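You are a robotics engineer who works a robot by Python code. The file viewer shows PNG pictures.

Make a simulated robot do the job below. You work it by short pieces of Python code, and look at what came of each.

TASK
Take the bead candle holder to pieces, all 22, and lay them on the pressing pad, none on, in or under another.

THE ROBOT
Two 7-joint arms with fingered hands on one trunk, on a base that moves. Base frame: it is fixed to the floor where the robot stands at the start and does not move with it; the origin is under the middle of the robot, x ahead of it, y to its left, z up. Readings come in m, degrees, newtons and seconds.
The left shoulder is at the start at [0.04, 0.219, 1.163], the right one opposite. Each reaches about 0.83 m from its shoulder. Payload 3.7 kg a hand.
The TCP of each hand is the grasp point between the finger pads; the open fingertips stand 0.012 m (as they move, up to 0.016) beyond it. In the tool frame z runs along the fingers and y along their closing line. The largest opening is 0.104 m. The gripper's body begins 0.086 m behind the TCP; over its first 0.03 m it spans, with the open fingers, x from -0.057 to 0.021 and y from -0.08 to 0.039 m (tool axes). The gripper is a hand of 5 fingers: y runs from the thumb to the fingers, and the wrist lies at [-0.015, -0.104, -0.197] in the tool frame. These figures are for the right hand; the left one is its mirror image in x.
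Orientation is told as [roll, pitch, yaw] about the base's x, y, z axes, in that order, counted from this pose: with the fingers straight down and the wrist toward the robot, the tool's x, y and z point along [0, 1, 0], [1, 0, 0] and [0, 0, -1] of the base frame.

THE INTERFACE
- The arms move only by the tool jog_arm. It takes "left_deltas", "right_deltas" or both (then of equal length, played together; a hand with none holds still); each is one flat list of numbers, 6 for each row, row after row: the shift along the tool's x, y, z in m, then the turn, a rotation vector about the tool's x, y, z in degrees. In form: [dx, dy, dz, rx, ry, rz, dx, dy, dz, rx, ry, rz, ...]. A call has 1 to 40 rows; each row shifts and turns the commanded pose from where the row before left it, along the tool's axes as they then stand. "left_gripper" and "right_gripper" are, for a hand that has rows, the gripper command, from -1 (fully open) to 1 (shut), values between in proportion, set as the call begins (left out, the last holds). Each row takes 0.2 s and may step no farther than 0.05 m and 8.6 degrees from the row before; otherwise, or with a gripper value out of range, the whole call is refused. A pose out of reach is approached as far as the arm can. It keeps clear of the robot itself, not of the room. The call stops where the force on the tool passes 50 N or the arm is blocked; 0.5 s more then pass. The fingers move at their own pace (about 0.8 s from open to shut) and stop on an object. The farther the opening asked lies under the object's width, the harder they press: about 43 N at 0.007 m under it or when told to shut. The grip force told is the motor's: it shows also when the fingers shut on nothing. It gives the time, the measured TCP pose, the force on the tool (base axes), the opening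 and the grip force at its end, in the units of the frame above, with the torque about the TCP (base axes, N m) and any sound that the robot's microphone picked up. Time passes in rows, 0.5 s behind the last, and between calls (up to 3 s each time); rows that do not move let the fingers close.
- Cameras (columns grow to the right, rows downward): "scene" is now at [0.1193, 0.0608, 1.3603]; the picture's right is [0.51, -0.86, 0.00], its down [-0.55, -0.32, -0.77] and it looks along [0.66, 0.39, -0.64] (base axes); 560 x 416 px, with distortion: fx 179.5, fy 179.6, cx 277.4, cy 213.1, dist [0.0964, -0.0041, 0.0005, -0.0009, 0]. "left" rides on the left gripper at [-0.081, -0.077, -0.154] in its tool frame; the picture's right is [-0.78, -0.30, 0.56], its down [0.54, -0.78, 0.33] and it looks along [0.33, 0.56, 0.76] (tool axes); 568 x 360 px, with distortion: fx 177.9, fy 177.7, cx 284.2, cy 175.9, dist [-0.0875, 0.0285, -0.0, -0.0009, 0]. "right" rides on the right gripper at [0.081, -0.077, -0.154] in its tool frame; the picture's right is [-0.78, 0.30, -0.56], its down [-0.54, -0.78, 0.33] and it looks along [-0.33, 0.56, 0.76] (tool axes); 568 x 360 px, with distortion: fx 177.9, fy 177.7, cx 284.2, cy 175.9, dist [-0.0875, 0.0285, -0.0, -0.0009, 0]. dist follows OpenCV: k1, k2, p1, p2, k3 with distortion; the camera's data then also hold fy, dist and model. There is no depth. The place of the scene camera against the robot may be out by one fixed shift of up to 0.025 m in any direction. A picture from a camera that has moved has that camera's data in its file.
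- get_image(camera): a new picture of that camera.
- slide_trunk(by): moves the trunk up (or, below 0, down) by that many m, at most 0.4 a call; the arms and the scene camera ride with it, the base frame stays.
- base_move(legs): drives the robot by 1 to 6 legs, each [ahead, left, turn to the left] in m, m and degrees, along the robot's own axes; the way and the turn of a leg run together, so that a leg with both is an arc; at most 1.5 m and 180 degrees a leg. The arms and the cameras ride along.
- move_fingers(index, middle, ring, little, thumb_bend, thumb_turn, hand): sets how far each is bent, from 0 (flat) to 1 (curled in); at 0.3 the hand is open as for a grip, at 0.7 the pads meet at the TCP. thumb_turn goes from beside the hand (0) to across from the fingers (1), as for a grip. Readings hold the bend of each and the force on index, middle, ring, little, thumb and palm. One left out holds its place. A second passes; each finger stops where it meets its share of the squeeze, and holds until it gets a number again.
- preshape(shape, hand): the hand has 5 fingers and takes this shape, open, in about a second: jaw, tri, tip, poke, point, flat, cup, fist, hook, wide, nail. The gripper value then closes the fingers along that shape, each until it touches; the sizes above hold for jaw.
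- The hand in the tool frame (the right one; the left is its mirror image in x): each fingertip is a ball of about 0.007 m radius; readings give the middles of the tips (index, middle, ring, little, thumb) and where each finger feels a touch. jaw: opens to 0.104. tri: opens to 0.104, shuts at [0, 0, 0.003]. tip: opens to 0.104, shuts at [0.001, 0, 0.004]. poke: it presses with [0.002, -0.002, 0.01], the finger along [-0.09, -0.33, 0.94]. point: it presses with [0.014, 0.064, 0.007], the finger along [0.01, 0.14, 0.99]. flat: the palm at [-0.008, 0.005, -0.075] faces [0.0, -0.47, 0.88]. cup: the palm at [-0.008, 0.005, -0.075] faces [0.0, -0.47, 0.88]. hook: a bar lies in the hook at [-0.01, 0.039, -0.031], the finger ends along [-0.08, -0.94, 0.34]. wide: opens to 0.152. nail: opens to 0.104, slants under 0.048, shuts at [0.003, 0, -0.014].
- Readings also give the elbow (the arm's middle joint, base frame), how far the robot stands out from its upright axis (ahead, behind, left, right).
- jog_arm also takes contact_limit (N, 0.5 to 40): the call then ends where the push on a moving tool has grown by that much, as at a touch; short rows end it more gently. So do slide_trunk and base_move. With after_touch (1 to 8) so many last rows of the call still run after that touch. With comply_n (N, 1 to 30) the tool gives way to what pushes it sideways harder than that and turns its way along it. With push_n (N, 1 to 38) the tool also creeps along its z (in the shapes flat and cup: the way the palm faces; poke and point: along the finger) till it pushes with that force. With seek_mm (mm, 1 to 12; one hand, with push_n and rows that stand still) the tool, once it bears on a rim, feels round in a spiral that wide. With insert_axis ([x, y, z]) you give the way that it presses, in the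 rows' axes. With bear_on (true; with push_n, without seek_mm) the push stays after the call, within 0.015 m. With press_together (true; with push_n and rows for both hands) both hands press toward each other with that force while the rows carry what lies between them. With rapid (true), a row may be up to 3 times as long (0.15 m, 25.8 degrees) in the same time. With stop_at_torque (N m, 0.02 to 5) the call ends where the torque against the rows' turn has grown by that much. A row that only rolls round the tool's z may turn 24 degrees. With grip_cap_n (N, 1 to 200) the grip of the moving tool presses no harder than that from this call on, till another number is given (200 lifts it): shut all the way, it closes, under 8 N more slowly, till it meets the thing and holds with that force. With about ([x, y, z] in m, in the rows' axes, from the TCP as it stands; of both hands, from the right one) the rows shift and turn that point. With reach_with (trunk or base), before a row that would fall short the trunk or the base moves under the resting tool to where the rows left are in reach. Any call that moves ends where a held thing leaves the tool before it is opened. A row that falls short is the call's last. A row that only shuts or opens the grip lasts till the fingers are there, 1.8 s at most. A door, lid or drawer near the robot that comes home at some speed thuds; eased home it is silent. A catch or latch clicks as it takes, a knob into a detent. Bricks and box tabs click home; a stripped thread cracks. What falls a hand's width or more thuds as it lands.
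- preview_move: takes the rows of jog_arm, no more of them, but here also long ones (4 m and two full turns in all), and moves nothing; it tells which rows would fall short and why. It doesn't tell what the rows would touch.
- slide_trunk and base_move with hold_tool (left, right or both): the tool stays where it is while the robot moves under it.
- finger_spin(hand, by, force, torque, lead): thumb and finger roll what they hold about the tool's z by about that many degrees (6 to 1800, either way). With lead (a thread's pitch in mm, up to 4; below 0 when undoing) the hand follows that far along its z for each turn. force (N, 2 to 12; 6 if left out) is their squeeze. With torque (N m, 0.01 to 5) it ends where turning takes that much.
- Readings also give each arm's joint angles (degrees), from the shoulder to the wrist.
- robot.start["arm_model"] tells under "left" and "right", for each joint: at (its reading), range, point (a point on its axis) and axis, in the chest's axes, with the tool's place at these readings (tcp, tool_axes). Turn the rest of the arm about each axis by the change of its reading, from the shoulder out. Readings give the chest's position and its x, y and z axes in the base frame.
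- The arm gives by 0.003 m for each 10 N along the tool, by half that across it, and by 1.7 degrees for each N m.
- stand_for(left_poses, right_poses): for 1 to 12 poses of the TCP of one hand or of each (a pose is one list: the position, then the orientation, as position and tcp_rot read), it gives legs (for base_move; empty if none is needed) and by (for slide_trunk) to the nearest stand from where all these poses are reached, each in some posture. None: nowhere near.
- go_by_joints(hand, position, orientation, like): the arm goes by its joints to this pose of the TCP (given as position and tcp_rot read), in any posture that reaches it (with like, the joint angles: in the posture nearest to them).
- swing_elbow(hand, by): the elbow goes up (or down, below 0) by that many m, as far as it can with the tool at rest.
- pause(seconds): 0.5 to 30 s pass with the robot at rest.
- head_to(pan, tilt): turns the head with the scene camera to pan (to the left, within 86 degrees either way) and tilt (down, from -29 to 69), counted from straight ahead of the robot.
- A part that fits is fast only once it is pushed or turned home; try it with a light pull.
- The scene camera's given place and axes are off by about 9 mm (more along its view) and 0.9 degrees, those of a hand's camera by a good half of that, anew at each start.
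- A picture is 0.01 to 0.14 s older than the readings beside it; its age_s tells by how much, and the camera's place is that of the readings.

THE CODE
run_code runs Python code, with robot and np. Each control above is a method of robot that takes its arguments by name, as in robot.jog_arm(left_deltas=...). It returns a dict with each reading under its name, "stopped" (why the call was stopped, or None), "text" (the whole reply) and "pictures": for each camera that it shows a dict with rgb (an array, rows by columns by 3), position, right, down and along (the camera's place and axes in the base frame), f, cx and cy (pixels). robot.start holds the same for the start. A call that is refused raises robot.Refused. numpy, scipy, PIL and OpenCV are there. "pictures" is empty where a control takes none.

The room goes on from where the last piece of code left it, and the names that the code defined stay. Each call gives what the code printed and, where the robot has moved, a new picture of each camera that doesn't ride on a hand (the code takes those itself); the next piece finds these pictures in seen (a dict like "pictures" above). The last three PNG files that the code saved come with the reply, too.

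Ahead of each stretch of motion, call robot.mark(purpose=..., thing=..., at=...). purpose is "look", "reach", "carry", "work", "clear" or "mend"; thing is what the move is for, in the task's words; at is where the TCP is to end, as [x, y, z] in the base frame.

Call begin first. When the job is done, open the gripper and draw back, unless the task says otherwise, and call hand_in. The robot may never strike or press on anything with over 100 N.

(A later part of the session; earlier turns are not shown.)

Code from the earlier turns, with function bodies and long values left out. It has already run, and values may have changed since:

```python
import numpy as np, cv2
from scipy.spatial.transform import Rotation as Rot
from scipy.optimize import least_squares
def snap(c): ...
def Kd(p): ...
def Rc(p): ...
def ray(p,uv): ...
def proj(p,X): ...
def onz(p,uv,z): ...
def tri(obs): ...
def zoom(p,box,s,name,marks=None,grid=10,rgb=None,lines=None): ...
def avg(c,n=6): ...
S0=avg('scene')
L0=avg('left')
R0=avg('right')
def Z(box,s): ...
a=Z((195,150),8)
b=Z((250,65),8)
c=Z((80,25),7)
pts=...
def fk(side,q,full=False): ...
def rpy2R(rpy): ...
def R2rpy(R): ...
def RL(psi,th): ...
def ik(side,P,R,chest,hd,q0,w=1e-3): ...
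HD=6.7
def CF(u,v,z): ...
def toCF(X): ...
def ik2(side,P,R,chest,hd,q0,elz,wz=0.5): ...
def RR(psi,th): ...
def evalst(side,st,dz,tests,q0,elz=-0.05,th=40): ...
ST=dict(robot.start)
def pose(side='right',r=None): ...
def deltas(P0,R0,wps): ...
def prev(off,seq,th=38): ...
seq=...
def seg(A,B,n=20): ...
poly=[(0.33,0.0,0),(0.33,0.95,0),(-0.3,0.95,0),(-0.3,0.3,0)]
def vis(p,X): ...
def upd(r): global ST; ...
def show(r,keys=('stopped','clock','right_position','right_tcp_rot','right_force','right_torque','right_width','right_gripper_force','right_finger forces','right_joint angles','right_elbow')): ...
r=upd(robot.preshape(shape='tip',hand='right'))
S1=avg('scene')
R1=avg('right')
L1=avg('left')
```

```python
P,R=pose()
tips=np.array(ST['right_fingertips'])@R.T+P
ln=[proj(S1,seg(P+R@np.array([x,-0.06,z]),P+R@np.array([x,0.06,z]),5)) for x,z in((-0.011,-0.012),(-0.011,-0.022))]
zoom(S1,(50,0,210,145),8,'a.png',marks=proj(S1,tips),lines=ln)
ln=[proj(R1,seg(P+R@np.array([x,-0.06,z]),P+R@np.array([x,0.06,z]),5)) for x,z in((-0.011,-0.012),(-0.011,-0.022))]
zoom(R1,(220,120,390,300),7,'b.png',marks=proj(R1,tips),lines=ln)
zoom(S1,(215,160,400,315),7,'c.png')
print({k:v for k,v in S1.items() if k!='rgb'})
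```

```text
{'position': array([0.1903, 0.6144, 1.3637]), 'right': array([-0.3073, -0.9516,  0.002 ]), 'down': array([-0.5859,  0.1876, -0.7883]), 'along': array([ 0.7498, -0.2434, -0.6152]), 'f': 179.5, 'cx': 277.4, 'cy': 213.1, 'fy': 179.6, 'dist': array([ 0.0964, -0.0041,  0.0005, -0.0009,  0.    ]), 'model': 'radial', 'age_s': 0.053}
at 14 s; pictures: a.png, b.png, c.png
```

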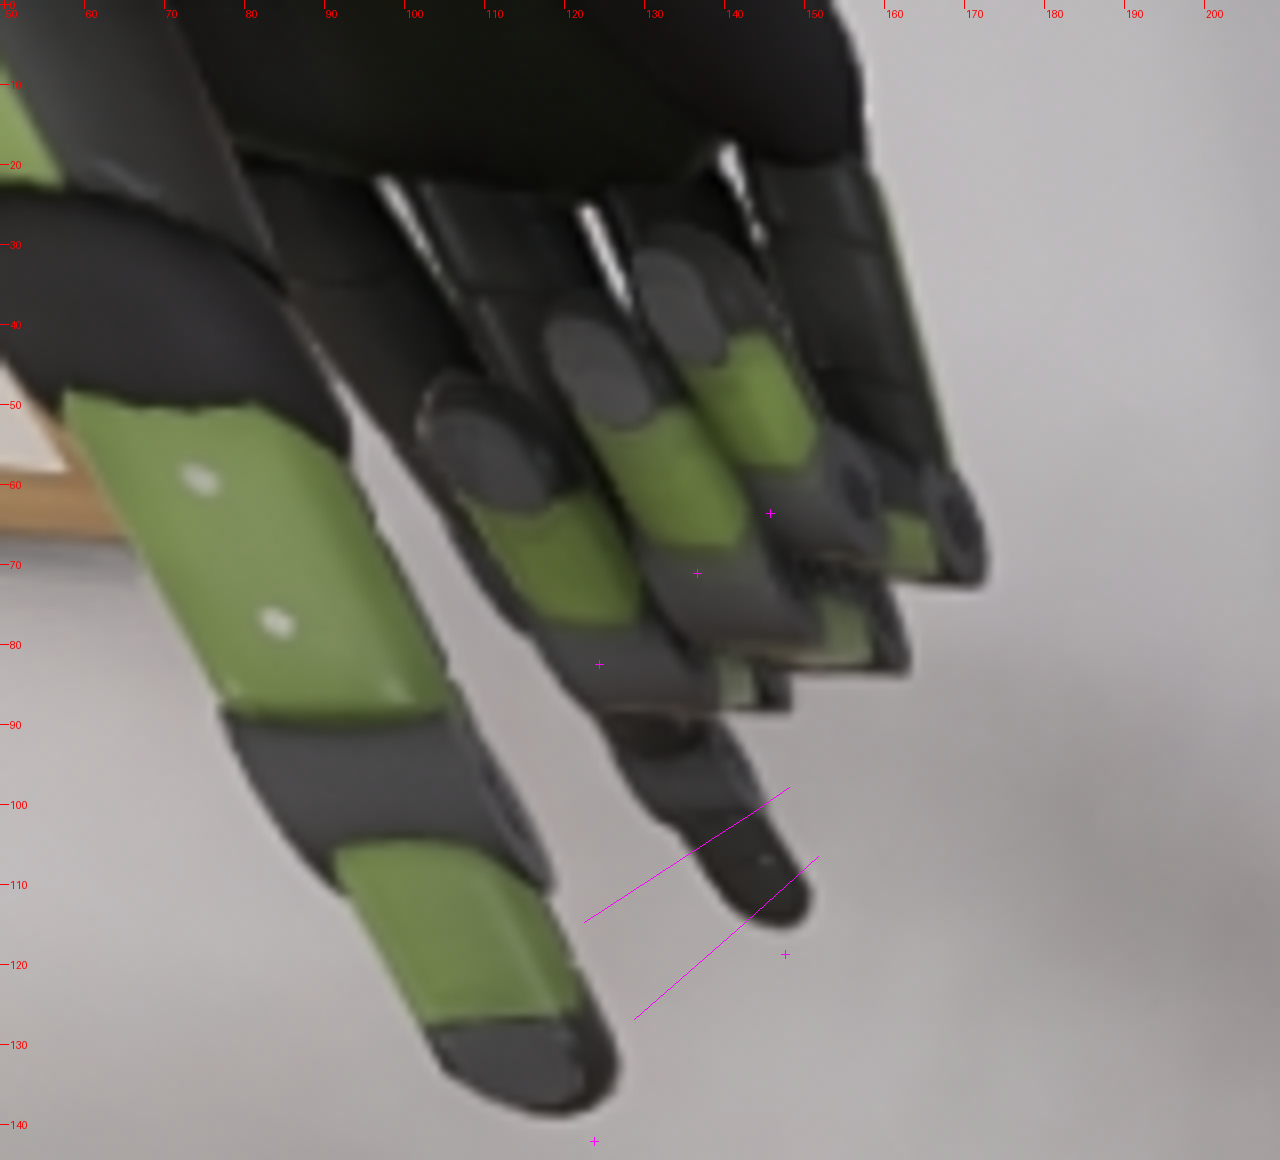

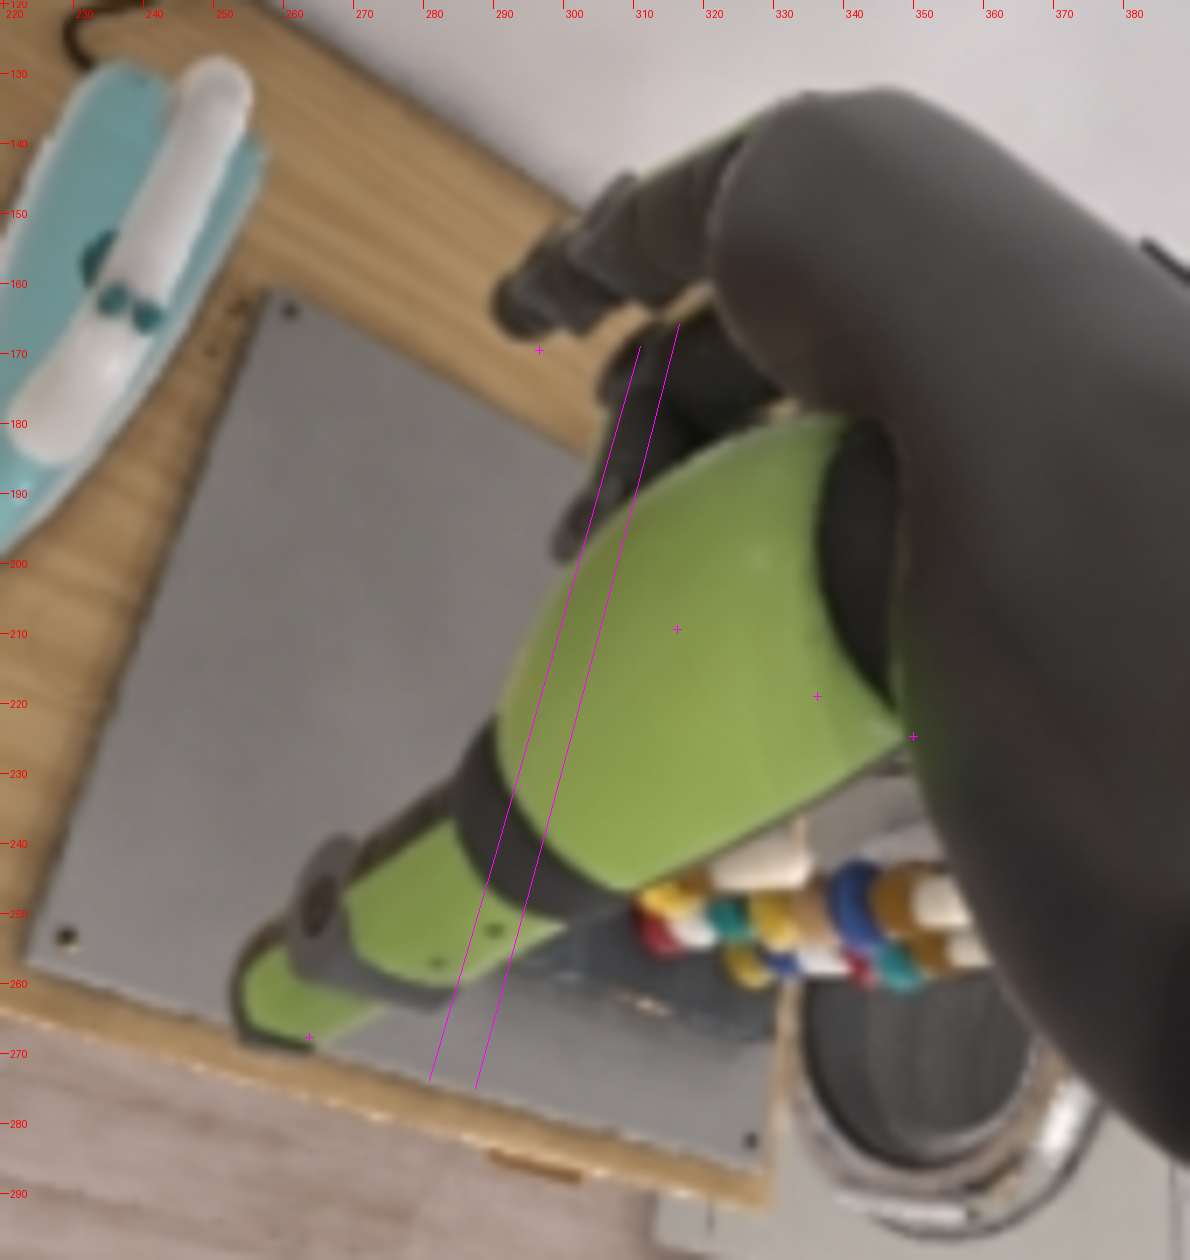

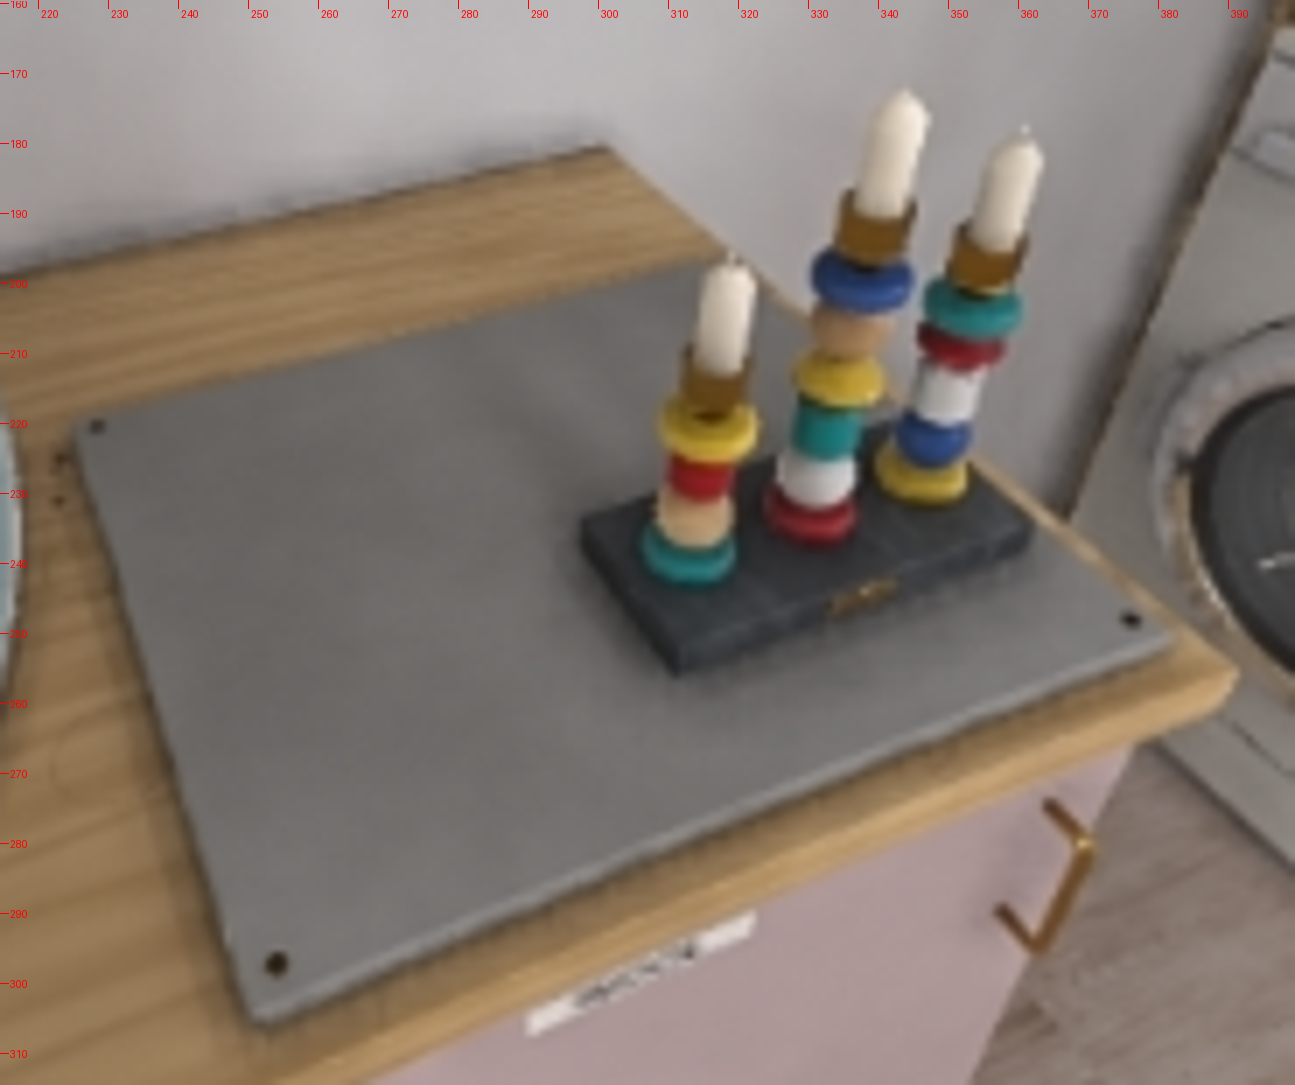

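```python
from scipy.spatial.transform import Slerp
def gval(w): return float(np.clip(1-w/0.052,-1,1))
def path(P0,R0,wps,step=0.04,dang=7.5,rad=0.03,ease=(True,True),acc=0.014):
    """wps: list of (P,R[,maxstep]); corners rounded by rad (or per-corner list); returns row poses"""
    Ps=[P0]+[np.array(w[0],float) for w in wps]; Rs=[R0]+[w[1] for w in wps]
    ms=[w[2] if len(w)>2 else step for w in wps]
    n=len(wps); rads=rad if isinstance(rad,(list,tuple)) else [rad]*(n-1)
    sl=Slerp(np.arange(n+1),Rot.from_matrix(np.array(Rs)))
    Ln=[max(np.linalg.norm(Ps[i+1]-Ps[i]),1e-6) for i in range(n)]
    D=[];T=[]
    fr=[(min(rads[i]/Ln[i],0.5 if i>0 else 0.95),min(rads[i]/Ln[i+1],0.5 if i<n-2 else 0.95)) for i in range(n-1)]
    for i in range(n):
        a0=fr[i-1][1] if i>0 else 0; a1=1-fr[i][0] if i<n-1 else 1
        for s in np.linspace(a0,a1,60): D.append(Ps[i]+(Ps[i+1]-Ps[i])*s); T.append(i+s)
        if i<n-1 and rads[i]>0:
            A=Ps[i]+(Ps[i+1]-Ps[i])*a1; B=Ps[i+1]; C=Ps[i+1]+(Ps[i+2]-Ps[i+1])*fr[i][1]
            for s in np.linspace(0,1,30)[1:-1]:
                D.append((1-s)**2*A+2*s*(1-s)*B+s*s*C); T.append((1-s)**2*(i+a1)+2*s*(1-s)*(i+1)+s*s*(i+1+fr[i][1]))
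    D=np.array(D);T=np.clip(np.array(T),0,n); RT=sl(T)
    dl=np.linalg.norm(np.diff(D,axis=0),axis=1); da=np.degrees((RT[:-1].inv()*RT[1:]).magnitude())
    ds=np.maximum(np.maximum(dl,da/dang*step),1e-9); S=np.r_[0,np.cumsum(ds)]
    v=np.array([ms[min(int(t),n-1)] for t in T],float)
    if ease[0]: v[0]=0.006
    if ease[1]: v[-1]=0.004
    for i in range(1,len(v)): v[i]=min(v[i],np.sqrt(v[i-1]**2+2*acc*ds[i-1]))
    for i in range(len(v)-2,-1,-1): v[i]=min(v[i],np.sqrt(v[i+1]**2+2*acc*ds[i]))
    tt=np.r_[0,np.cumsum(ds/((v[:-1]+v[1:])/2))]
    N=max(1,int(np.ceil(tt[-1]))); tq=np.linspace(0,tt[-1],N+1)[1:]
    Pq=np.c_[[np.interp(tq,tt,D[:,k]) for k in range(3)]].T; Rq=sl(np.clip(np.interp(tq,tt,T),0,n)).as_matrix()
    return list(zip(Pq,Rq))
LOG=[]
def go(wps,w=None,g=None,step=0.04,rad=0.03,ease=(True,True),quiet=False,**kw):
    P0,R0=pose()
    rows=path(P0,R0,wps,step=step,rad=rad,ease=ease)
    assert len(rows)<=40,len(rows)
    if w is not None: g=gval(w)
    if g is not None: kw['right_gripper']=g
    r=upd(robot.jog_arm(right_deltas=deltas(P0,R0,rows),**kw))
    P,R=pose(); LOG.append(r)
    if not quiet:
        print('rows',len(rows),'err mm',((P-wps[-1][0])*1000).round(1),'deg',np.degrees(Rot.from_matrix(R@wps[-1][1].T).as_rotvec()).round(1)); show(r)
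    return r
VIEWS={'S0':('scene',S0),'L0':('left',L0),'R0':('right',R0),'S1':('scene',S1),'L1':('left',L1),'R1':('right',R1)}
def grab(name,cam='right',n=4):
    p=avg(cam,n); p['tcp']=pose(); p['tips']=np.array(ST['right_fingertips']); VIEWS[name]=(cam,p); return p
TH=35
B0=np.array([0.593,0.2994,1.129])
robot.mark(purpose='reach',thing='middle candle',at=[0.593,0.299,1.105])
r=go([(np.array([0.53,0.50,1.26]),RR(62,18))],w=0.05)
print(r['text']); print(r['pictures'].keys())
R2=grab('R2'); S2=grab('S2','scene')
zoom(R2,(0,0,568,360),2,'a.png',grid=50)
```

```text
rows 8 err mm [-0.7 -1.7  2.5] deg [-0.1  0.  -0.2]
stopped=None | clock=16.8 | position=[0.5293, 0.4983, 1.2625] | tcp_rot=[17.9, 0.0, -28.2] | force=[-0.6, -1.0, 0.6] | torque=[0.06, 0.03, -0.02] | width=0.0493 | gripper_force=0.1 | finger forces=[0.1, 0.0, 0.1, 0.1, 0.0, 0.1] | joint angles=[129.7, 41.1, -85.3, 101.8, -91.7, 97.6, -86.7] | elbow=[0.2931, 0.2342, 1.3242]
clock: 16.8
left_position: [0.3271, 1.0179, 1.3013]
left_tcp_rot: [-0.1, 0.1, 0.2]
left_force: [0.1, 0.2, -0.2]
left_torque: [-0.02, -0.04, 0.01]
left_width: 0.1036
left_gripper_force: 0.0
left_shape: jaw
left_bend: [0.3, 0.3, 0.3, 0.3, 0.3, 0.97]
left_finger forces: [0.1, 0.0, 0.0, 0.0, 0.0, 0.0]
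left_fingertips: [[-0.0064, 0.0578, 0.0035], [0.0107, 0.0591, 0.0049], [0.0275, 0.0592, 0.0002], [0.0427, 0.0566, -0.0186], [-0.0011, -0.0585, 0.0023]]
left_joint angles: [34.4, 122.3, 16.8, 107.2, 124.7, -91.9, 23.5]
left_elbow: [0.0161, 1.129, 1.3196]
right_position: [0.5293, 0.4983, 1.2625]
right_tcp_rot: [17.9, 0.0, -28.2]
right_force: [-0.6, -1.0, 0.6]
right_torque: [0.06, 0.03, -0.02]
right_width: 0.0493
right_gripper_force: 0.1
right_shape: tip
right_bend: [0.5, 0.93, 0.95, 0.96, 0.52, 1.0]
right_finger forces: [0.1, 0.0, 0.1, 0.1, 0.0, 0.1]
right_fingertips: [[0.0004, 0.0327, 0.0042], [-0.0084, -0.0042, -0.0461], [-0.0249, -0.0071, -0.0553], [-0.037, -0.0081, -0.061], [0.0007, -0.0327, 0.0026]]
right_joint angles: [129.7, 41.1, -85.3, 101.8, -91.7, 97.6, -86.7]
right_elbow: [0.2931, 0.2342, 1.3242]
right joints allow a turn about the tool's z of: [90.0, -70.0]
trunk travel left (down, up): [-0.4, 0.071]
robot x, y, heading: [0.0607, 0.6436, -0.1]
stands out: [0.517, 0.345, 0.562, 0.478]
chest position: [0.0594, 0.6484, 1.163]
chest axes: [[1.0, 0.0032, -0.0004], [-0.0032, 1.0, -0.0008], [0.0004, 0.0008, 1.0]]
head pan, tilt: [-18.1, 38.0]
dict_keys([])
at 17 s; pictures: scene, a.png
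```

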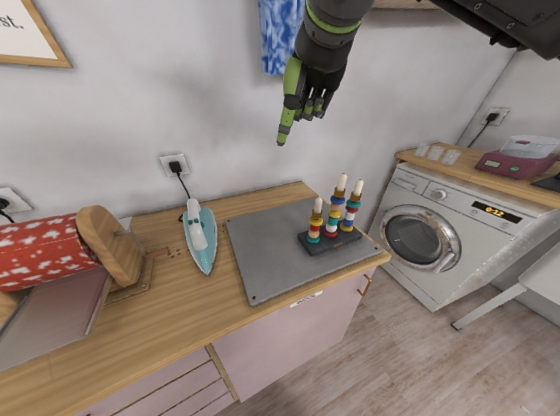

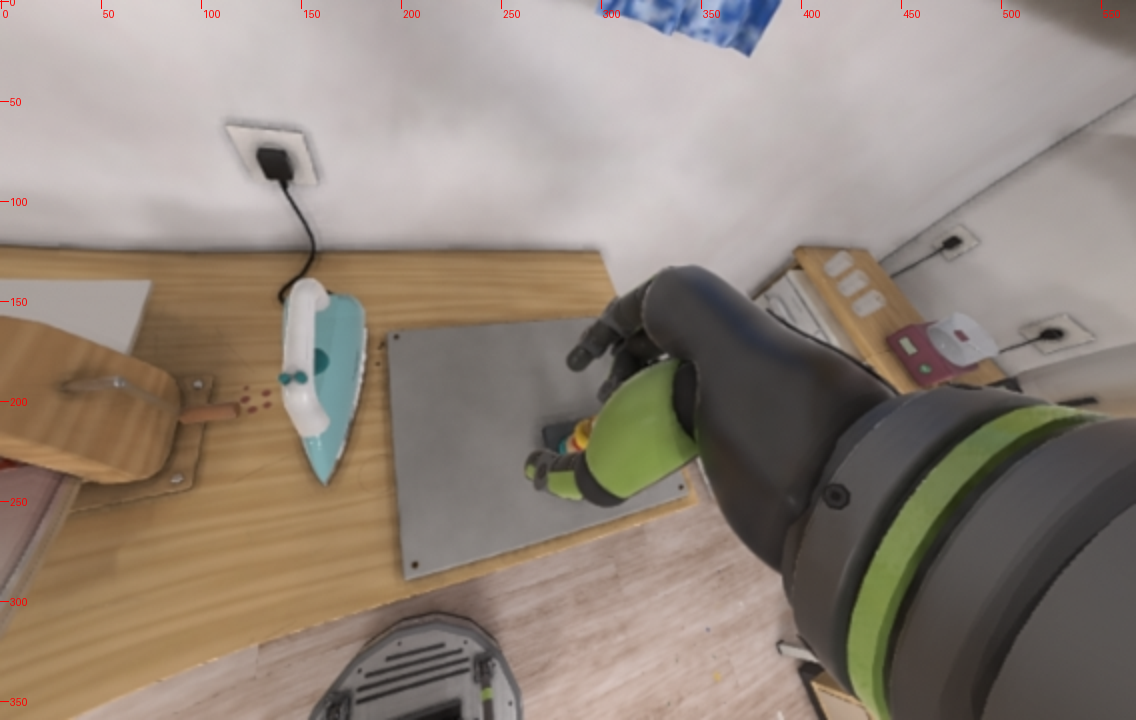

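```python
r=go([(np.array([0.572,0.287,1.165]),RR(28+HD,TH))])
R3=grab('R3'); S3=grab('S3','scene')
zoom(R3,(0,0,568,360),2,'a.png',grid=50); zoom(R3,(200,120,380,300),7,'b.png'); zoom(S3,(280,90,420,260),7,'c.png')
```

```text
rows 9 err mm [-0.5  1.  -1.6] deg [-0.2  0.1  0.2]
stopped=None | clock=19.5 | position=[0.5715, 0.288, 1.1634] | tcp_rot=[34.8, -0.1, -55.1] | force=[0.1, 0.6, 0.3] | torque=[0.01, -0.01, 0.0] | width=0.0493 | gripper_force=0.1 | finger forces=[0.1, 0.0, 0.1, 0.1, 0.1, 0.0] | joint angles=[117.1, 73.8, -90.8, 113.6, -114.1, 82.9, -74.9] | elbow=[0.1963, 0.1317, 1.2114]
at 20 s; pictures: scene, a.png, b.png, c.png
```

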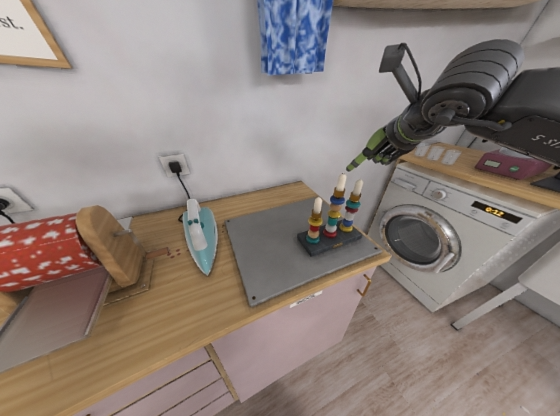

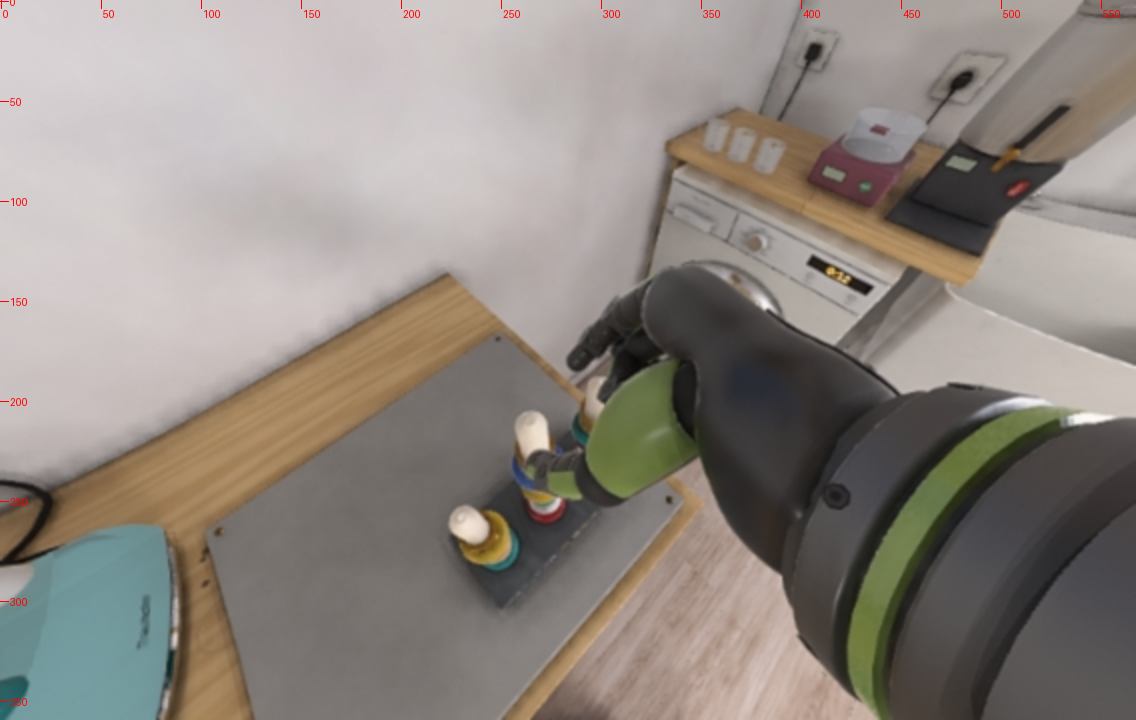

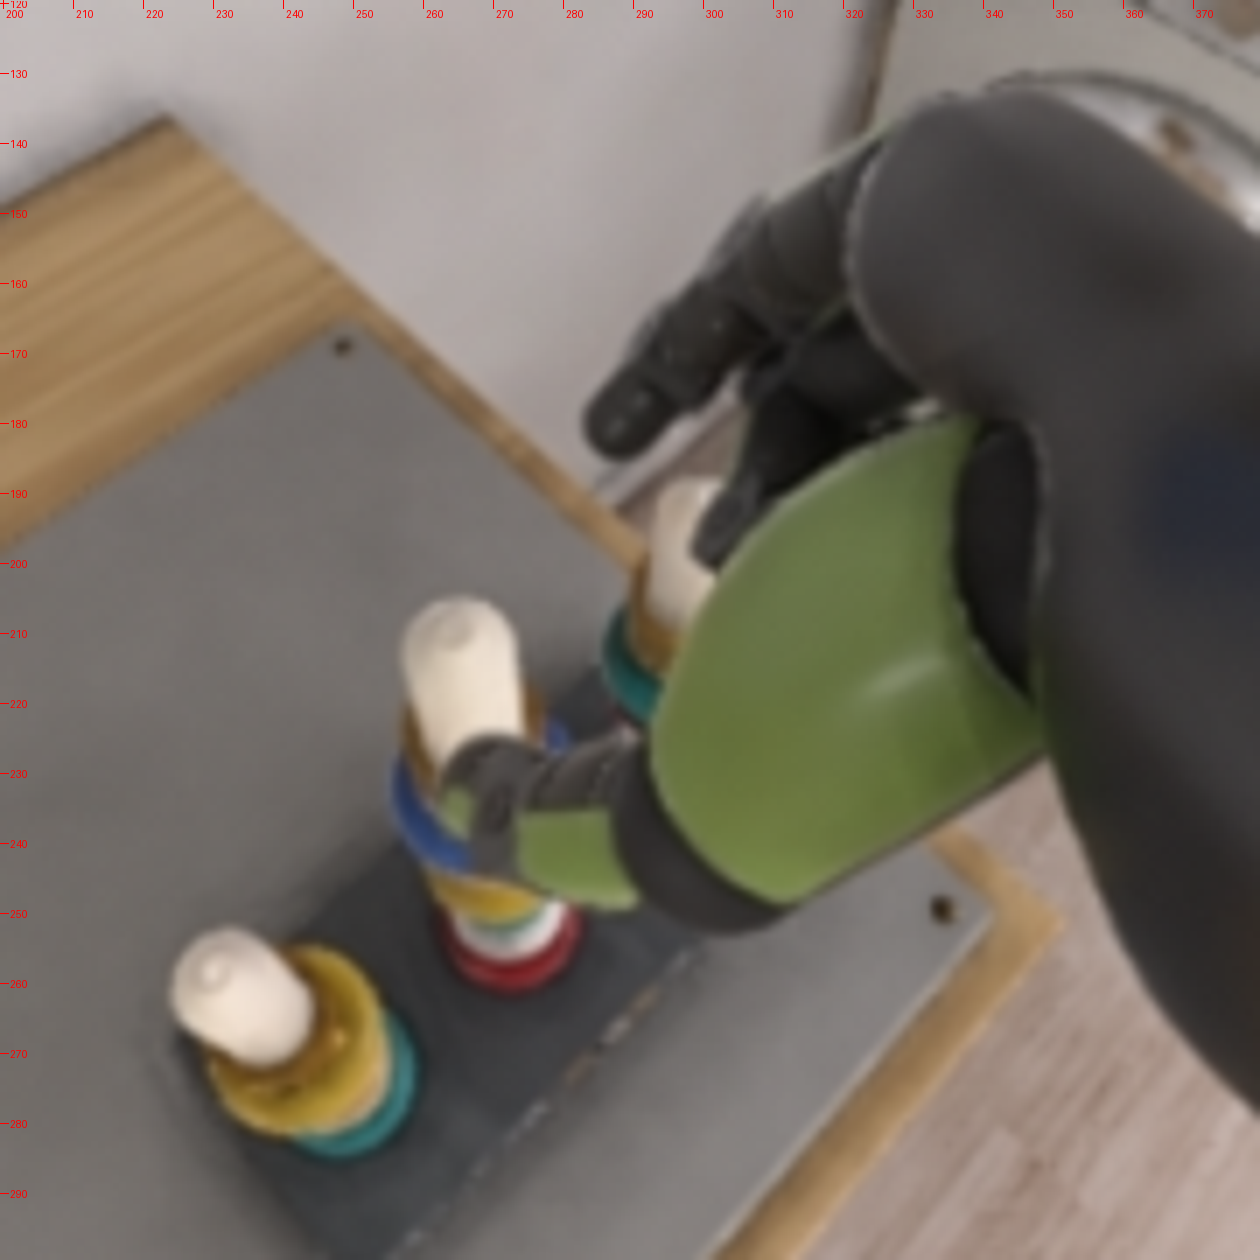

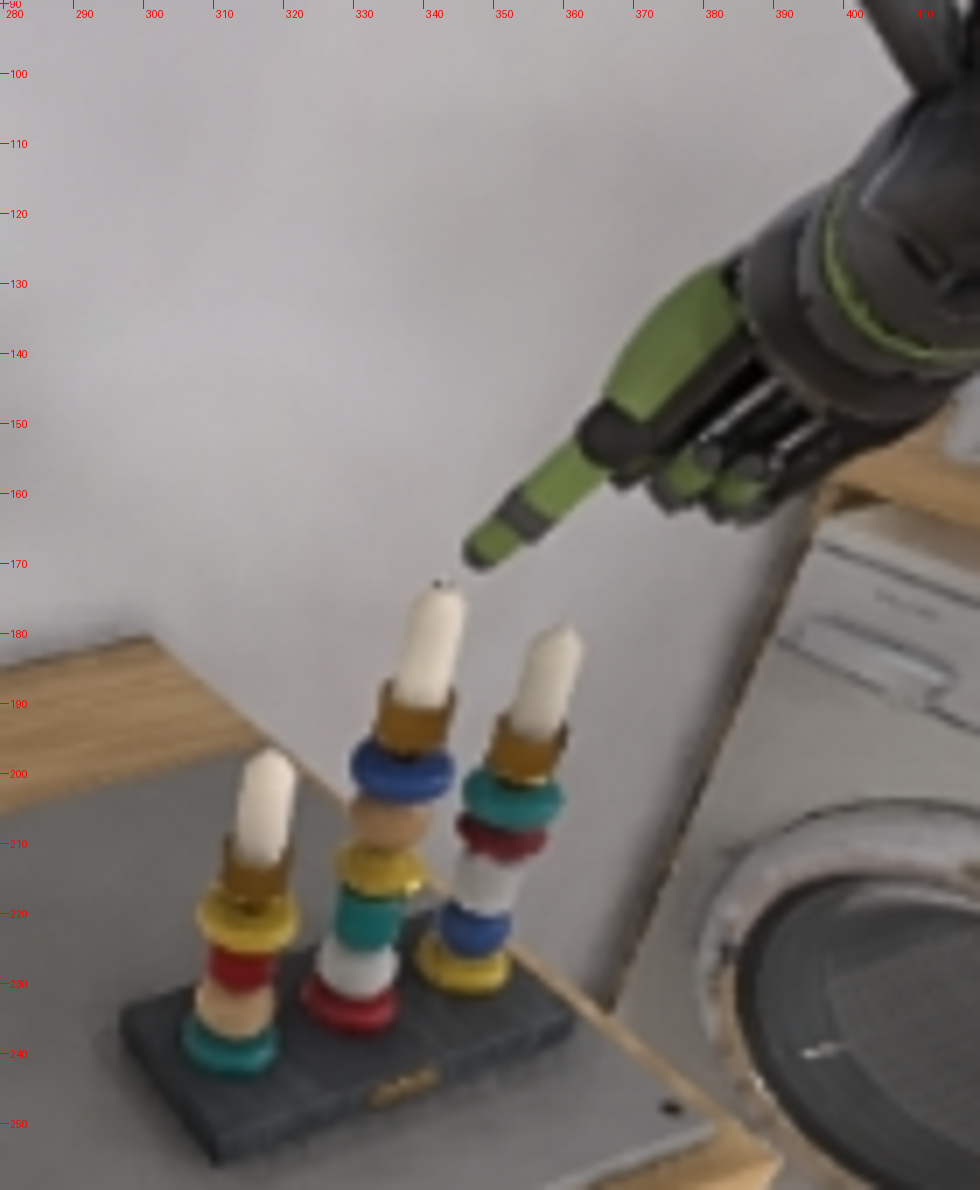

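```python
def blob(p,uv,rad=4):
    g=p['rgb'].astype(float).mean(2); u,v=uv
    for it in range(4):
        u0,v0=int(round(u)),int(round(v))
        if u0-rad<0 or v0-rad<0 or u0+rad>=g.shape[1] or v0+rad>=g.shape[0]: return None
        w=g[v0-rad:v0+rad+1,u0-rad:u0+rad+1]; yy,xx=np.mgrid[v0-rad:v0+rad+1,u0-rad:u0+rad+1]
        bg=np.median(w); d=np.clip(bg-w,0,None); m=(xx-u)**2+(yy-v)**2<=(rad-(0 if it==0 else 1))**2; d=d*m
        d=np.clip(d-0.25*d.max(),0,None)
        if d.sum()<=0: return None
        u,v=(d*xx).sum()/d.sum(),(d*yy).sum()/d.sum()
    return np.array([u,v])
OBS=[]  # view, landmark, uv, sigma
def addd(v,l,uv,rad=3):
    q=blob(VIEWS[v][1],uv,rad); OBS.append((v,l,q,0.3)); return q
dots={'S0':{'dFR':a(916,820),'dFL':a(91,540),'dBR':a(1094,379),'dBL':a(456,236)},
'L0':{'dFR':b(1026,631),'dFL':b(272,1192),'dBR':b(607,259)},
'R0':{'dFR':c(708,1160),'dBR':c(1021,634),'dBL':c(168,108)},
'S1':{'dFR':(376.1,248.1),'dFL':(254,297.2),'dBL':(228.4,220.4)},
'R1':{'dFR':(326.9,282.4),'dFL':(229.1,253.3),'dBL':(261,163.9)},
'L1':{'dFL':(471.8,122.2),'dBL':(384,74)},
'R2':{'dFR':(340.2,243.2),'dFL':(206.8,282),'dBL':(197.8,168.2)},
'R3':{'dFR':(334,249.3),'dBR':(248.5,169),'dBL':(109,265.3)}}
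for v,dd in dots.items():
    for l,uv in dd.items():
        q=addd(v,l,uv); print(v,l,(q-uv).round(1),end='; ')
print()
for l in ('tA','tB','tC','cBR'):
    for (p,uv) in pts[l]:
        OBS.append(({id(S0):'S0',id(L0):'L0',id(R0):'R0'}[id(p)],l,uv,1.0))
s1=Z((215,160),7); r3=Z((200,120),7)
OBS+= [('S1','tA',s1(731,262),1.),('S1','tB',s1(906,95),1.),('S1','tC',s1(1026,140),1.),('S1','cBR',s1(608,146),1.),('R3','tA',r3(212,975),1.),('R3','tB',r3(455,625),1.),('R3','cBR',r3(170,116),1.),('R2','cBR',np.array([299.3,124.5]),1.)]
# fingertip sightings: view, tip index, uv, sigma
for n,p in (('R1',R1),('S1',S1)):
    p['tcp']=(np.array([0.4827,0.701,1.3023]),rpy2R([-0.1,0.1,0.2])); p['tips']=np.array([[-0.0001,0.0581,0.0027],[-0.0089,-0.0038,-0.0417],[-0.0249,-0.007,-0.0516],[-0.0359,-0.0083,-0.0578],[-0.0005,-0.0593,0.0016]])
s1h=Z((50,0),8); r1h=Z((220,120),7); s3=Z((280,90),7)
FT=[('R1',0,r1h(527,303),1.5),('R3',0,r3(620,422),1.5),('S1',0,s1h(772,890),1.5),('S1',4,s1h(560,1060),2.5),('S3',4,s3(484,549),1.0),('R1',4,r1h(285,990),3.)]
CORR={c_:np.zeros(6) for c_ in('scene','left','right')}
def corr(p,x):
    q=dict(p); R=Rc(p); q['position']=np.array(p['position'])+R.T@x[:3]
    R2=Rot.from_rotvec(x[3:]).as_matrix()@R; q['right'],q['down'],q['along']=R2; return q
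LM={k:tri(pts[k])[0] for k in ('dFR','dFL','dBR','dBL','tA','tB','tC','cBR')}
VC={}
def BA(verbose=True,extra=None):
    global CORR,LM,VC
    cams=list(CORR); ls=list(LM); vs=sorted({o[0] for o in OBS}|{f[0] for f in FT})
    def un(x):
        C={c_:x[6*i:6*i+6] for i,c_ in enumerate(cams)}; o=18
        L={l:x[o+3*i:o+3*i+3] for i,l in enumerate(ls)}; o+=3*len(ls)
        V={v:x[o+6*i:o+6*i+6] for i,v in enumerate(vs)}; return C,L,V
    def f(x,det=False):
        C,L,V=un(x); pc={v:corr(VIEWS[v][1],C[VIEWS[v][0]]+V[v]) for v in vs}; e=[]; D=[]
        for v,l,uv,s in OBS:
            d=proj(pc[v],L[l])-uv; e+=list(d/s); D.append((v,l,d))
        for v,i,uv,s in FT:
            p=VIEWS[v][1]; X=p['tcp'][0]+p['tcp'][1]@p['tips'][i]
            pp=corr(p,C[VIEWS[v][0]]) if VIEWS[v][0]=='right' else pc[v]
            d=proj(pp,X)-uv; e+=list(d/s); D.append((v,'tip%d'%i,d))
        for c_ in cams:
            e+=list(C[c_][:3]/(0.012 if c_=='scene' else 0.005))+list(C[c_][3:]/np.radians(0.9 if c_=='scene' else 0.5))
        for v in vs: e+=list(V[v][:3]/0.0006)+list(V[v][3:]/np.radians(0.08))
        zz=[L[k][2] for k in('dFR','dFL','dBR','dBL')]; e+=list((np.array(zz)-np.mean(zz))/0.0002)
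        e+=list((L['dFR']+L['dBL']-L['dFL']-L['dBR'])[:2]/0.0003); e.append(np.dot(L['dFL']-L['dFR'],L['dBR']-L['dFR'])/0.0001)
        if extra: e+=list(extra(C,L))
        return D if det else np.array(e)
    x0=np.r_[np.concatenate([CORR[c_] for c_ in cams]),np.concatenate([LM[l] for l in ls]),np.concatenate([VC.get(v,np.zeros(6)) for v in vs])]
    s=least_squares(f,x0,loss='soft_l1',x_scale=0.01); CORR,LM,VC=un(s.x)
    sd=np.sqrt(np.diag(np.linalg.inv(s.jac.T@s.jac))); Cs,Ls,_=un(sd)
    if verbose:
        for c_ in cams: print(c_,(CORR[c_][:3]*1000).round(1),np.degrees(CORR[c_][3:]).round(2),'sd',(Cs[c_][:3]*1000).round(1))
        for l in ls: print(l,LM[l].round(4),(Ls[l]*1000).round(1))
        print([(v,l,tuple(d.round(1).tolist())) for v,l,d in f(s.x,True) if np.abs(d).max()>0.5]); print('cost',s.cost)
def cam(v):
    c_,p=VIEWS[v]; return corr(p,CORR[c_]+VC.get(v,np.zeros(6)))
BA()
```

```text
S0 dFR [0.1 0.1]; S0 dFL [0.1 0.1]; S0 dBR [0.1 0.1]; S0 dBL [-0.   0.1]; L0 dFR [0.  0.1]; L0 dFL [0.1 0.1]; L0 dBR [0.  0.1]; R0 dFR [0.  0.1]; R0 dBR [0.1 0.1]; R0 dBL [0.2 0.3]; S1 dFR [0. 0.]; S1 dFL [0.1 0. ]; S1 dBL [-0.   0.1]; R1 dFR [-0.1  0.1]; R1 dFL [-0.1  0. ]; R1 dBL [-0.1 -0. ]; L1 dFL [-0.2  0.3]; L1 dBL [-0.2  0. ]; R2 dFR [-0.2 -0.1]; R2 dFL [ 0.2 -0. ]; R2 dBL [-0.1 -0.2]; R3 dFR [0.  0.2]; R3 dBR [-0.   0.1]; R3 dBL [-0.5  0.3]; 
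scene [-6.9  6.2 17.5] [-0.67  0.24 -0.46] sd [2.1 2.1 1.6]
left [-1.9  3.9 -8.7] [-0.2  -0.1   0.03] sd [3.3 2.8 2.6]
right [ 3.7  7.2 -2.9] [-0.15  0.15 -0.41] sd [1.3 1.2 2. ]
dFR [0.5044 0.1764 0.8738] [1.5 1.1 2. ]
dFL [0.4623 0.6042 0.8739] [1.6 1.1 2. ]
dBR [0.8524 0.2106 0.8739] [2.  1.2 2. ]
dBL [0.8104 0.6384 0.8739] [2.1 1.2 2. ]
tA [0.5851 0.3708 1.0683] [2.  1.5 2.7]
tB [0.5922 0.3006 1.1276] [1.9 1.3 2.3]
tC [0.5982 0.2308 1.0942] [2.8 1.6 2.8]
cBR [1.0699 0.1964 0.859 ] [8.1 2.8 6.4]
[('S0', 'tB', (0.6, -0.2)), ('L0', 'tB', (-0.5, -0.0)), ('R1', 'tip0', (-0.9, 1.5)), ('R3', 'tip0', (0.6, -0.7)), ('S1', 'tip0', (-0.0, 1.0)), ('S1', 'tip4', (-1.6, -0.3)), ('R1', 'tip4', (0.9, -1.7))]
cost 14.527420394888242
at 20 s; pictures: none, as the robot has not moved
```

```python
def toolpt(v,uv,x):
    p=VIEWS[v][1]; pc=corr(p,CORR['right']) if VIEWS[v][0]=='right' else cam(v); P,R=p['tcp']
    o=R.T@(pc['position']-P); d=R.T@ray(pc,np.array(uv,float)); return o+d*(x-o[0])/d[0]
for n,uv in [('PIP edge',(305.5,175)),('DIP edge',(298.5,197)),('DIP end',(301,201)),('idx MCP edge',(321,156)),('idx back',(327,138)),('idx PIP back',(307,148)),('thumb edge',(292.5,224)),('thumb edge2',(305,198)),('thumb edge3',(320,184)),('thumb out',(304,253)),('thumb out2',(290,249)),('thumb out3',(268,244))]:
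    print(n,[(toolpt('R3',uv,x)*1000).round(0) for x in (-0.003,0.007,0.02)])
for n,uv in [('mid DIP',s1h(660,712)),('mid PIP',s1h(770,712)),('ring DIP',s1h(760,650)),('ring PIP',s1h(880,672)),('lit DIP',s1h(840,560)),('lit PIP',s1h(960,586))]:
    print(n,[(toolpt('S1',uv,x)*1000).round(0) for x in {'m':(-0.009,-0.014),'r':(-0.026,-0.031),'l':(-0.04,-0.046)}[n[0]]])
HD=np.degrees(np.arctan2(*(LM['dBR']-LM['dFR'])[[1,0]])); print(HD)
def axis_marks(v,xy,zs): return proj(cam(v),np.array([[xy[0],xy[1],z] for z in zs]))
def circ(c_,r,n=40): t=np.linspace(0,2*np.pi,n); return np.array(c_)+np.c_[r*np.cos(t),r*np.sin(t),0*t]
for v,box,nm in (('S0',(255,155,325,240),'a.png'),('S1',(295,168,370,258),'b.png')):
    zs=np.arange(0.88,1.14,0.01)
    ms=np.concatenate([axis_marks(v,LM[t],zs) for t in('tA','tB','tC')])
    zoom(VIEWS[v][1],box,14,nm,marks=ms)
```

```text
PIP edge [array([ -3.,  29., -24.]), array([  7.,  14., -41.]), array([ 20.,  -4., -62.])]
DIP edge [array([ -3.,   1., -23.]), array([  7., -10., -40.]), array([ 20., -24., -62.])]
DIP end [array([ -3.,  -5., -30.]), array([  7., -15., -46.]), array([ 20., -28., -66.])]
idx MCP edge [array([ -3.,  45., -44.]), array([  7.,  29., -58.]), array([ 20.,   8., -76.])]
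idx back [array([ -3.,  72., -47.]), array([  7.,  52., -60.]), array([ 20.,  26., -78.])]
idx PIP back [array([ -3.,  80., -10.]), array([  7.,  59., -28.]), array([ 20.,  32., -52.])]
thumb edge [array([ -3., -28., -27.]), array([  7., -35., -43.]), array([ 20., -44., -64.])]
thumb edge2 [array([ -3.,  -3., -35.]), array([  7., -13., -50.]), array([ 20., -27., -70.])]
thumb edge3 [array([ -3.,   6., -52.]), array([  7.,  -5., -65.]), array([ 20., -20., -82.])]
thumb out [array([ -3., -54., -52.]), array([  7., -57., -65.]), array([ 20., -62., -82.])]
thumb out2 [array([ -3., -50., -34.]), array([  7., -55., -49.]), array([ 20., -60., -69.])]
thumb out3 [array([ -3., -45.,   6.]), array([  7., -49., -14.]), array([ 20., -56., -41.])]
mid DIP [array([ -9.,   7., -26.]), array([-14., -12., -27.])]
mid PIP [array([ -9.,  68., -22.]), array([-14.,  44., -24.])]
ring DIP [array([-26.,  -5., -33.]), array([-31., -30., -34.])]
ring PIP [array([-26.,  76., -27.]), array([-31.,  44., -29.])]
lit DIP [array([-40., -13., -42.]), array([-46., -51., -43.])]
lit PIP [array([-40., 101., -38.]), array([-46.,  46., -39.])]
5.617905023732472
at 20 s; pictures: a.png, b.png
```

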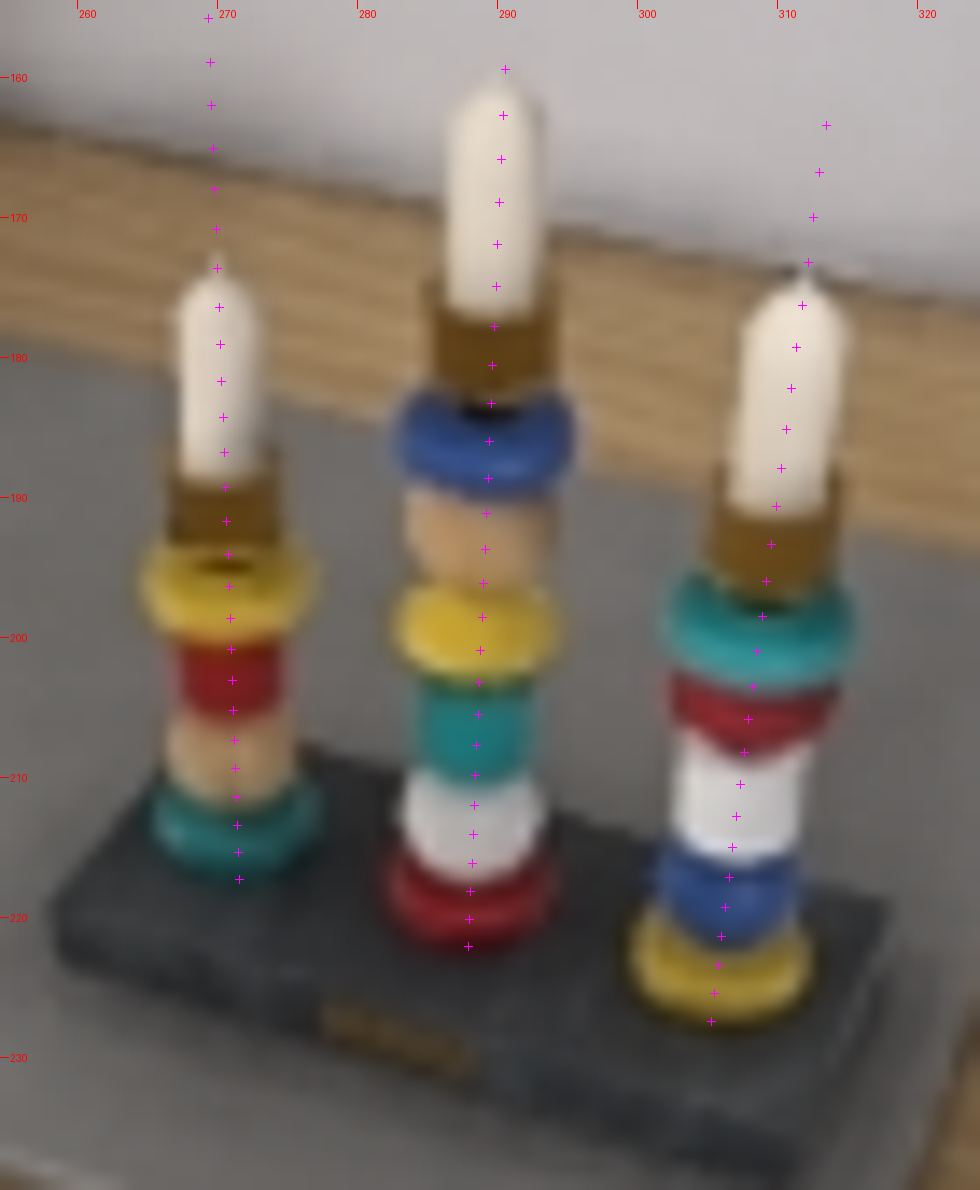

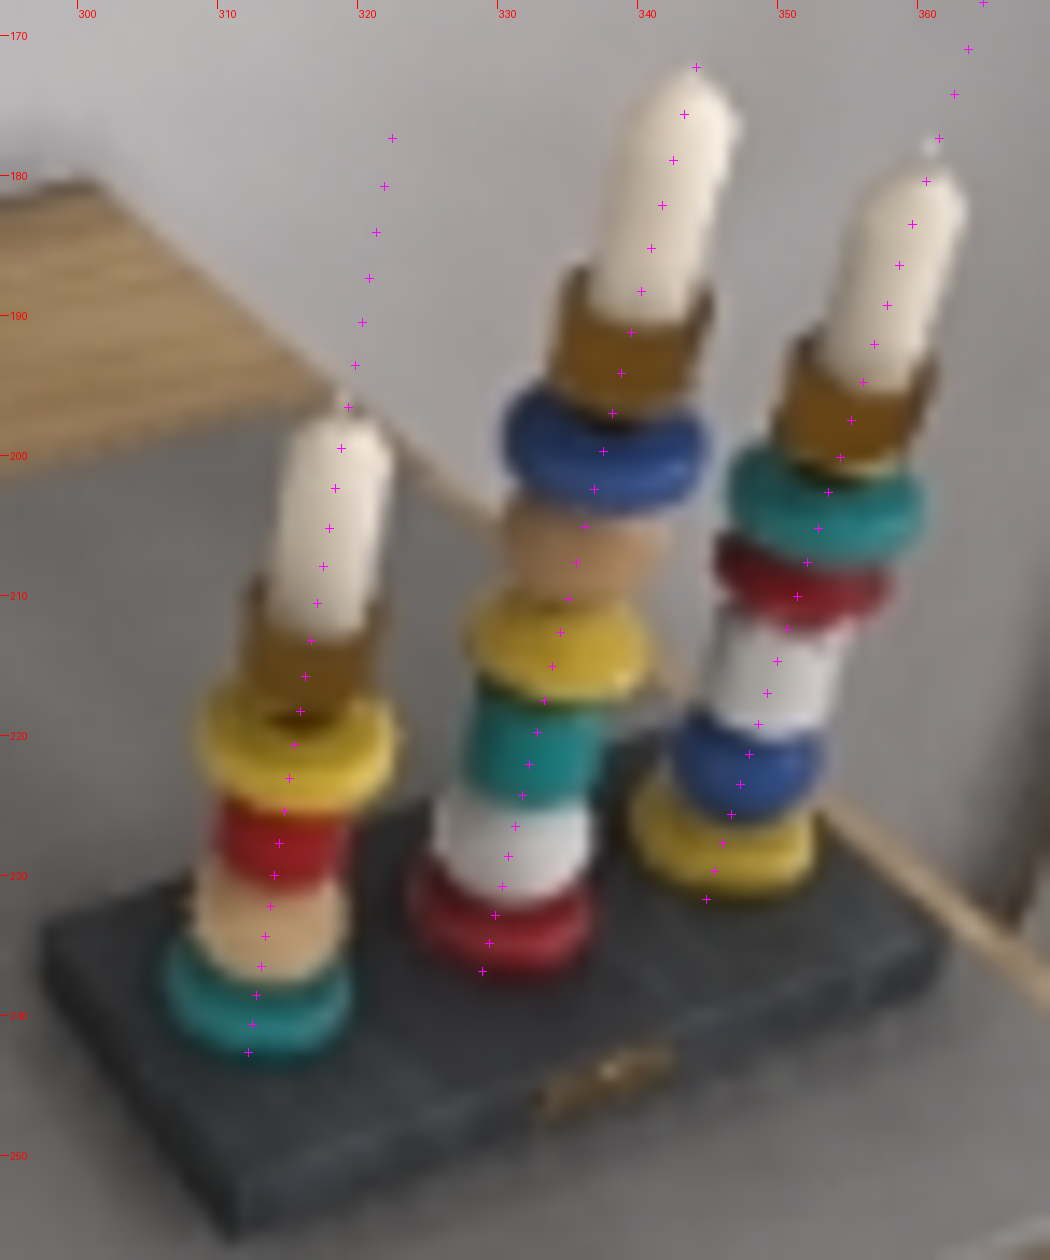

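```python
O0=LM['dFR'].copy()
def CF(u,v,z): 
    c,s=np.cos(np.radians(HD)),np.sin(np.radians(HD))
    return np.array([O0[0]+u*c-v*s,O0[1]+u*s+v*c,z])
def toCF(X):
    c,s=np.cos(np.radians(HD)),np.sin(np.radians(HD)); d=np.array(X)-[O0[0],O0[1],0]
    return np.array([d[0]*c+d[1]*s,-d[0]*s+d[1]*c,d[2]])
for k in LM: print(k,toCF(LM[k]).round(4))
GOFF=np.array([0.0005,0,0.0035])
def W(G,psi,ms=None,th=None):
    R=RR(psi+HD,TH if th is None else th); P=np.array(G,float)-R@GOFF
    return (P,R) if ms is None else (P,R,ms)
def Gnow():
    P,R=pose(); return P+R@GOFF
AX={'A':LM['tA'][:2].copy(),'B':LM['tB'][:2].copy(),'C':LM['tC'][:2].copy()}
def at(post,z): return np.array([AX[post][0],AX[post][1],z])
def hv(psi): a_=np.radians(psi+HD); return np.array([np.cos(a_),np.sin(a_),0])
G=at('B',1.101)
r=go([W(G-0.008*hv(28)+[0,0,0.022],28),W(G,28)],rad=0.015)
R4=grab('R4'); S4=grab('S4','scene')
def tipsW(p): return p['tcp'][0]+p['tips']@p['tcp'][1].T
zoom(R4,(210,130,350,300),7,'a.png',marks=np.r_[proj(cam('R4'),tipsW(R4)[[0,4]]),axis_marks('R4',AX['B'],[1.08,1.101,1.127])]); zoom(S4,(280,120,420,260),7,'b.png')
```

```text
dFR [0.     0.     0.8738]
dFL [0.     0.4298 0.8739]
dBR [0.3498 0.     0.8739]
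dBL [0.3498 0.4299 0.8739]
tA [0.0994 0.1856 1.0683]
tB [0.0996 0.115  1.1276]
tC [0.0987 0.045  1.0942]
cBR [ 0.5648 -0.0355  0.859 ]
rows 4 err mm [ 1.2  0.2 -1.8] deg [ 0.4 -0.2  0.3]
stopped=None | clock=20.8 | position=[0.5914, 0.2995, 1.1018] | tcp_rot=[35.4, 0.2, -56.1] | force=[-0.4, -0.4, 0.5] | torque=[0.03, -0.02, 0.04] | width=0.0493 | gripper_force=0.0 | finger forces=[0.1, 0.0, 0.0, 0.0, 0.0, 0.0] | joint angles=[113.0, 72.7, -98.0, 115.5, -121.3, 76.1, -66.5] | elbow=[0.2075, 0.1336, 1.2019]
at 21 s; pictures: scene, a.png, b.png
```

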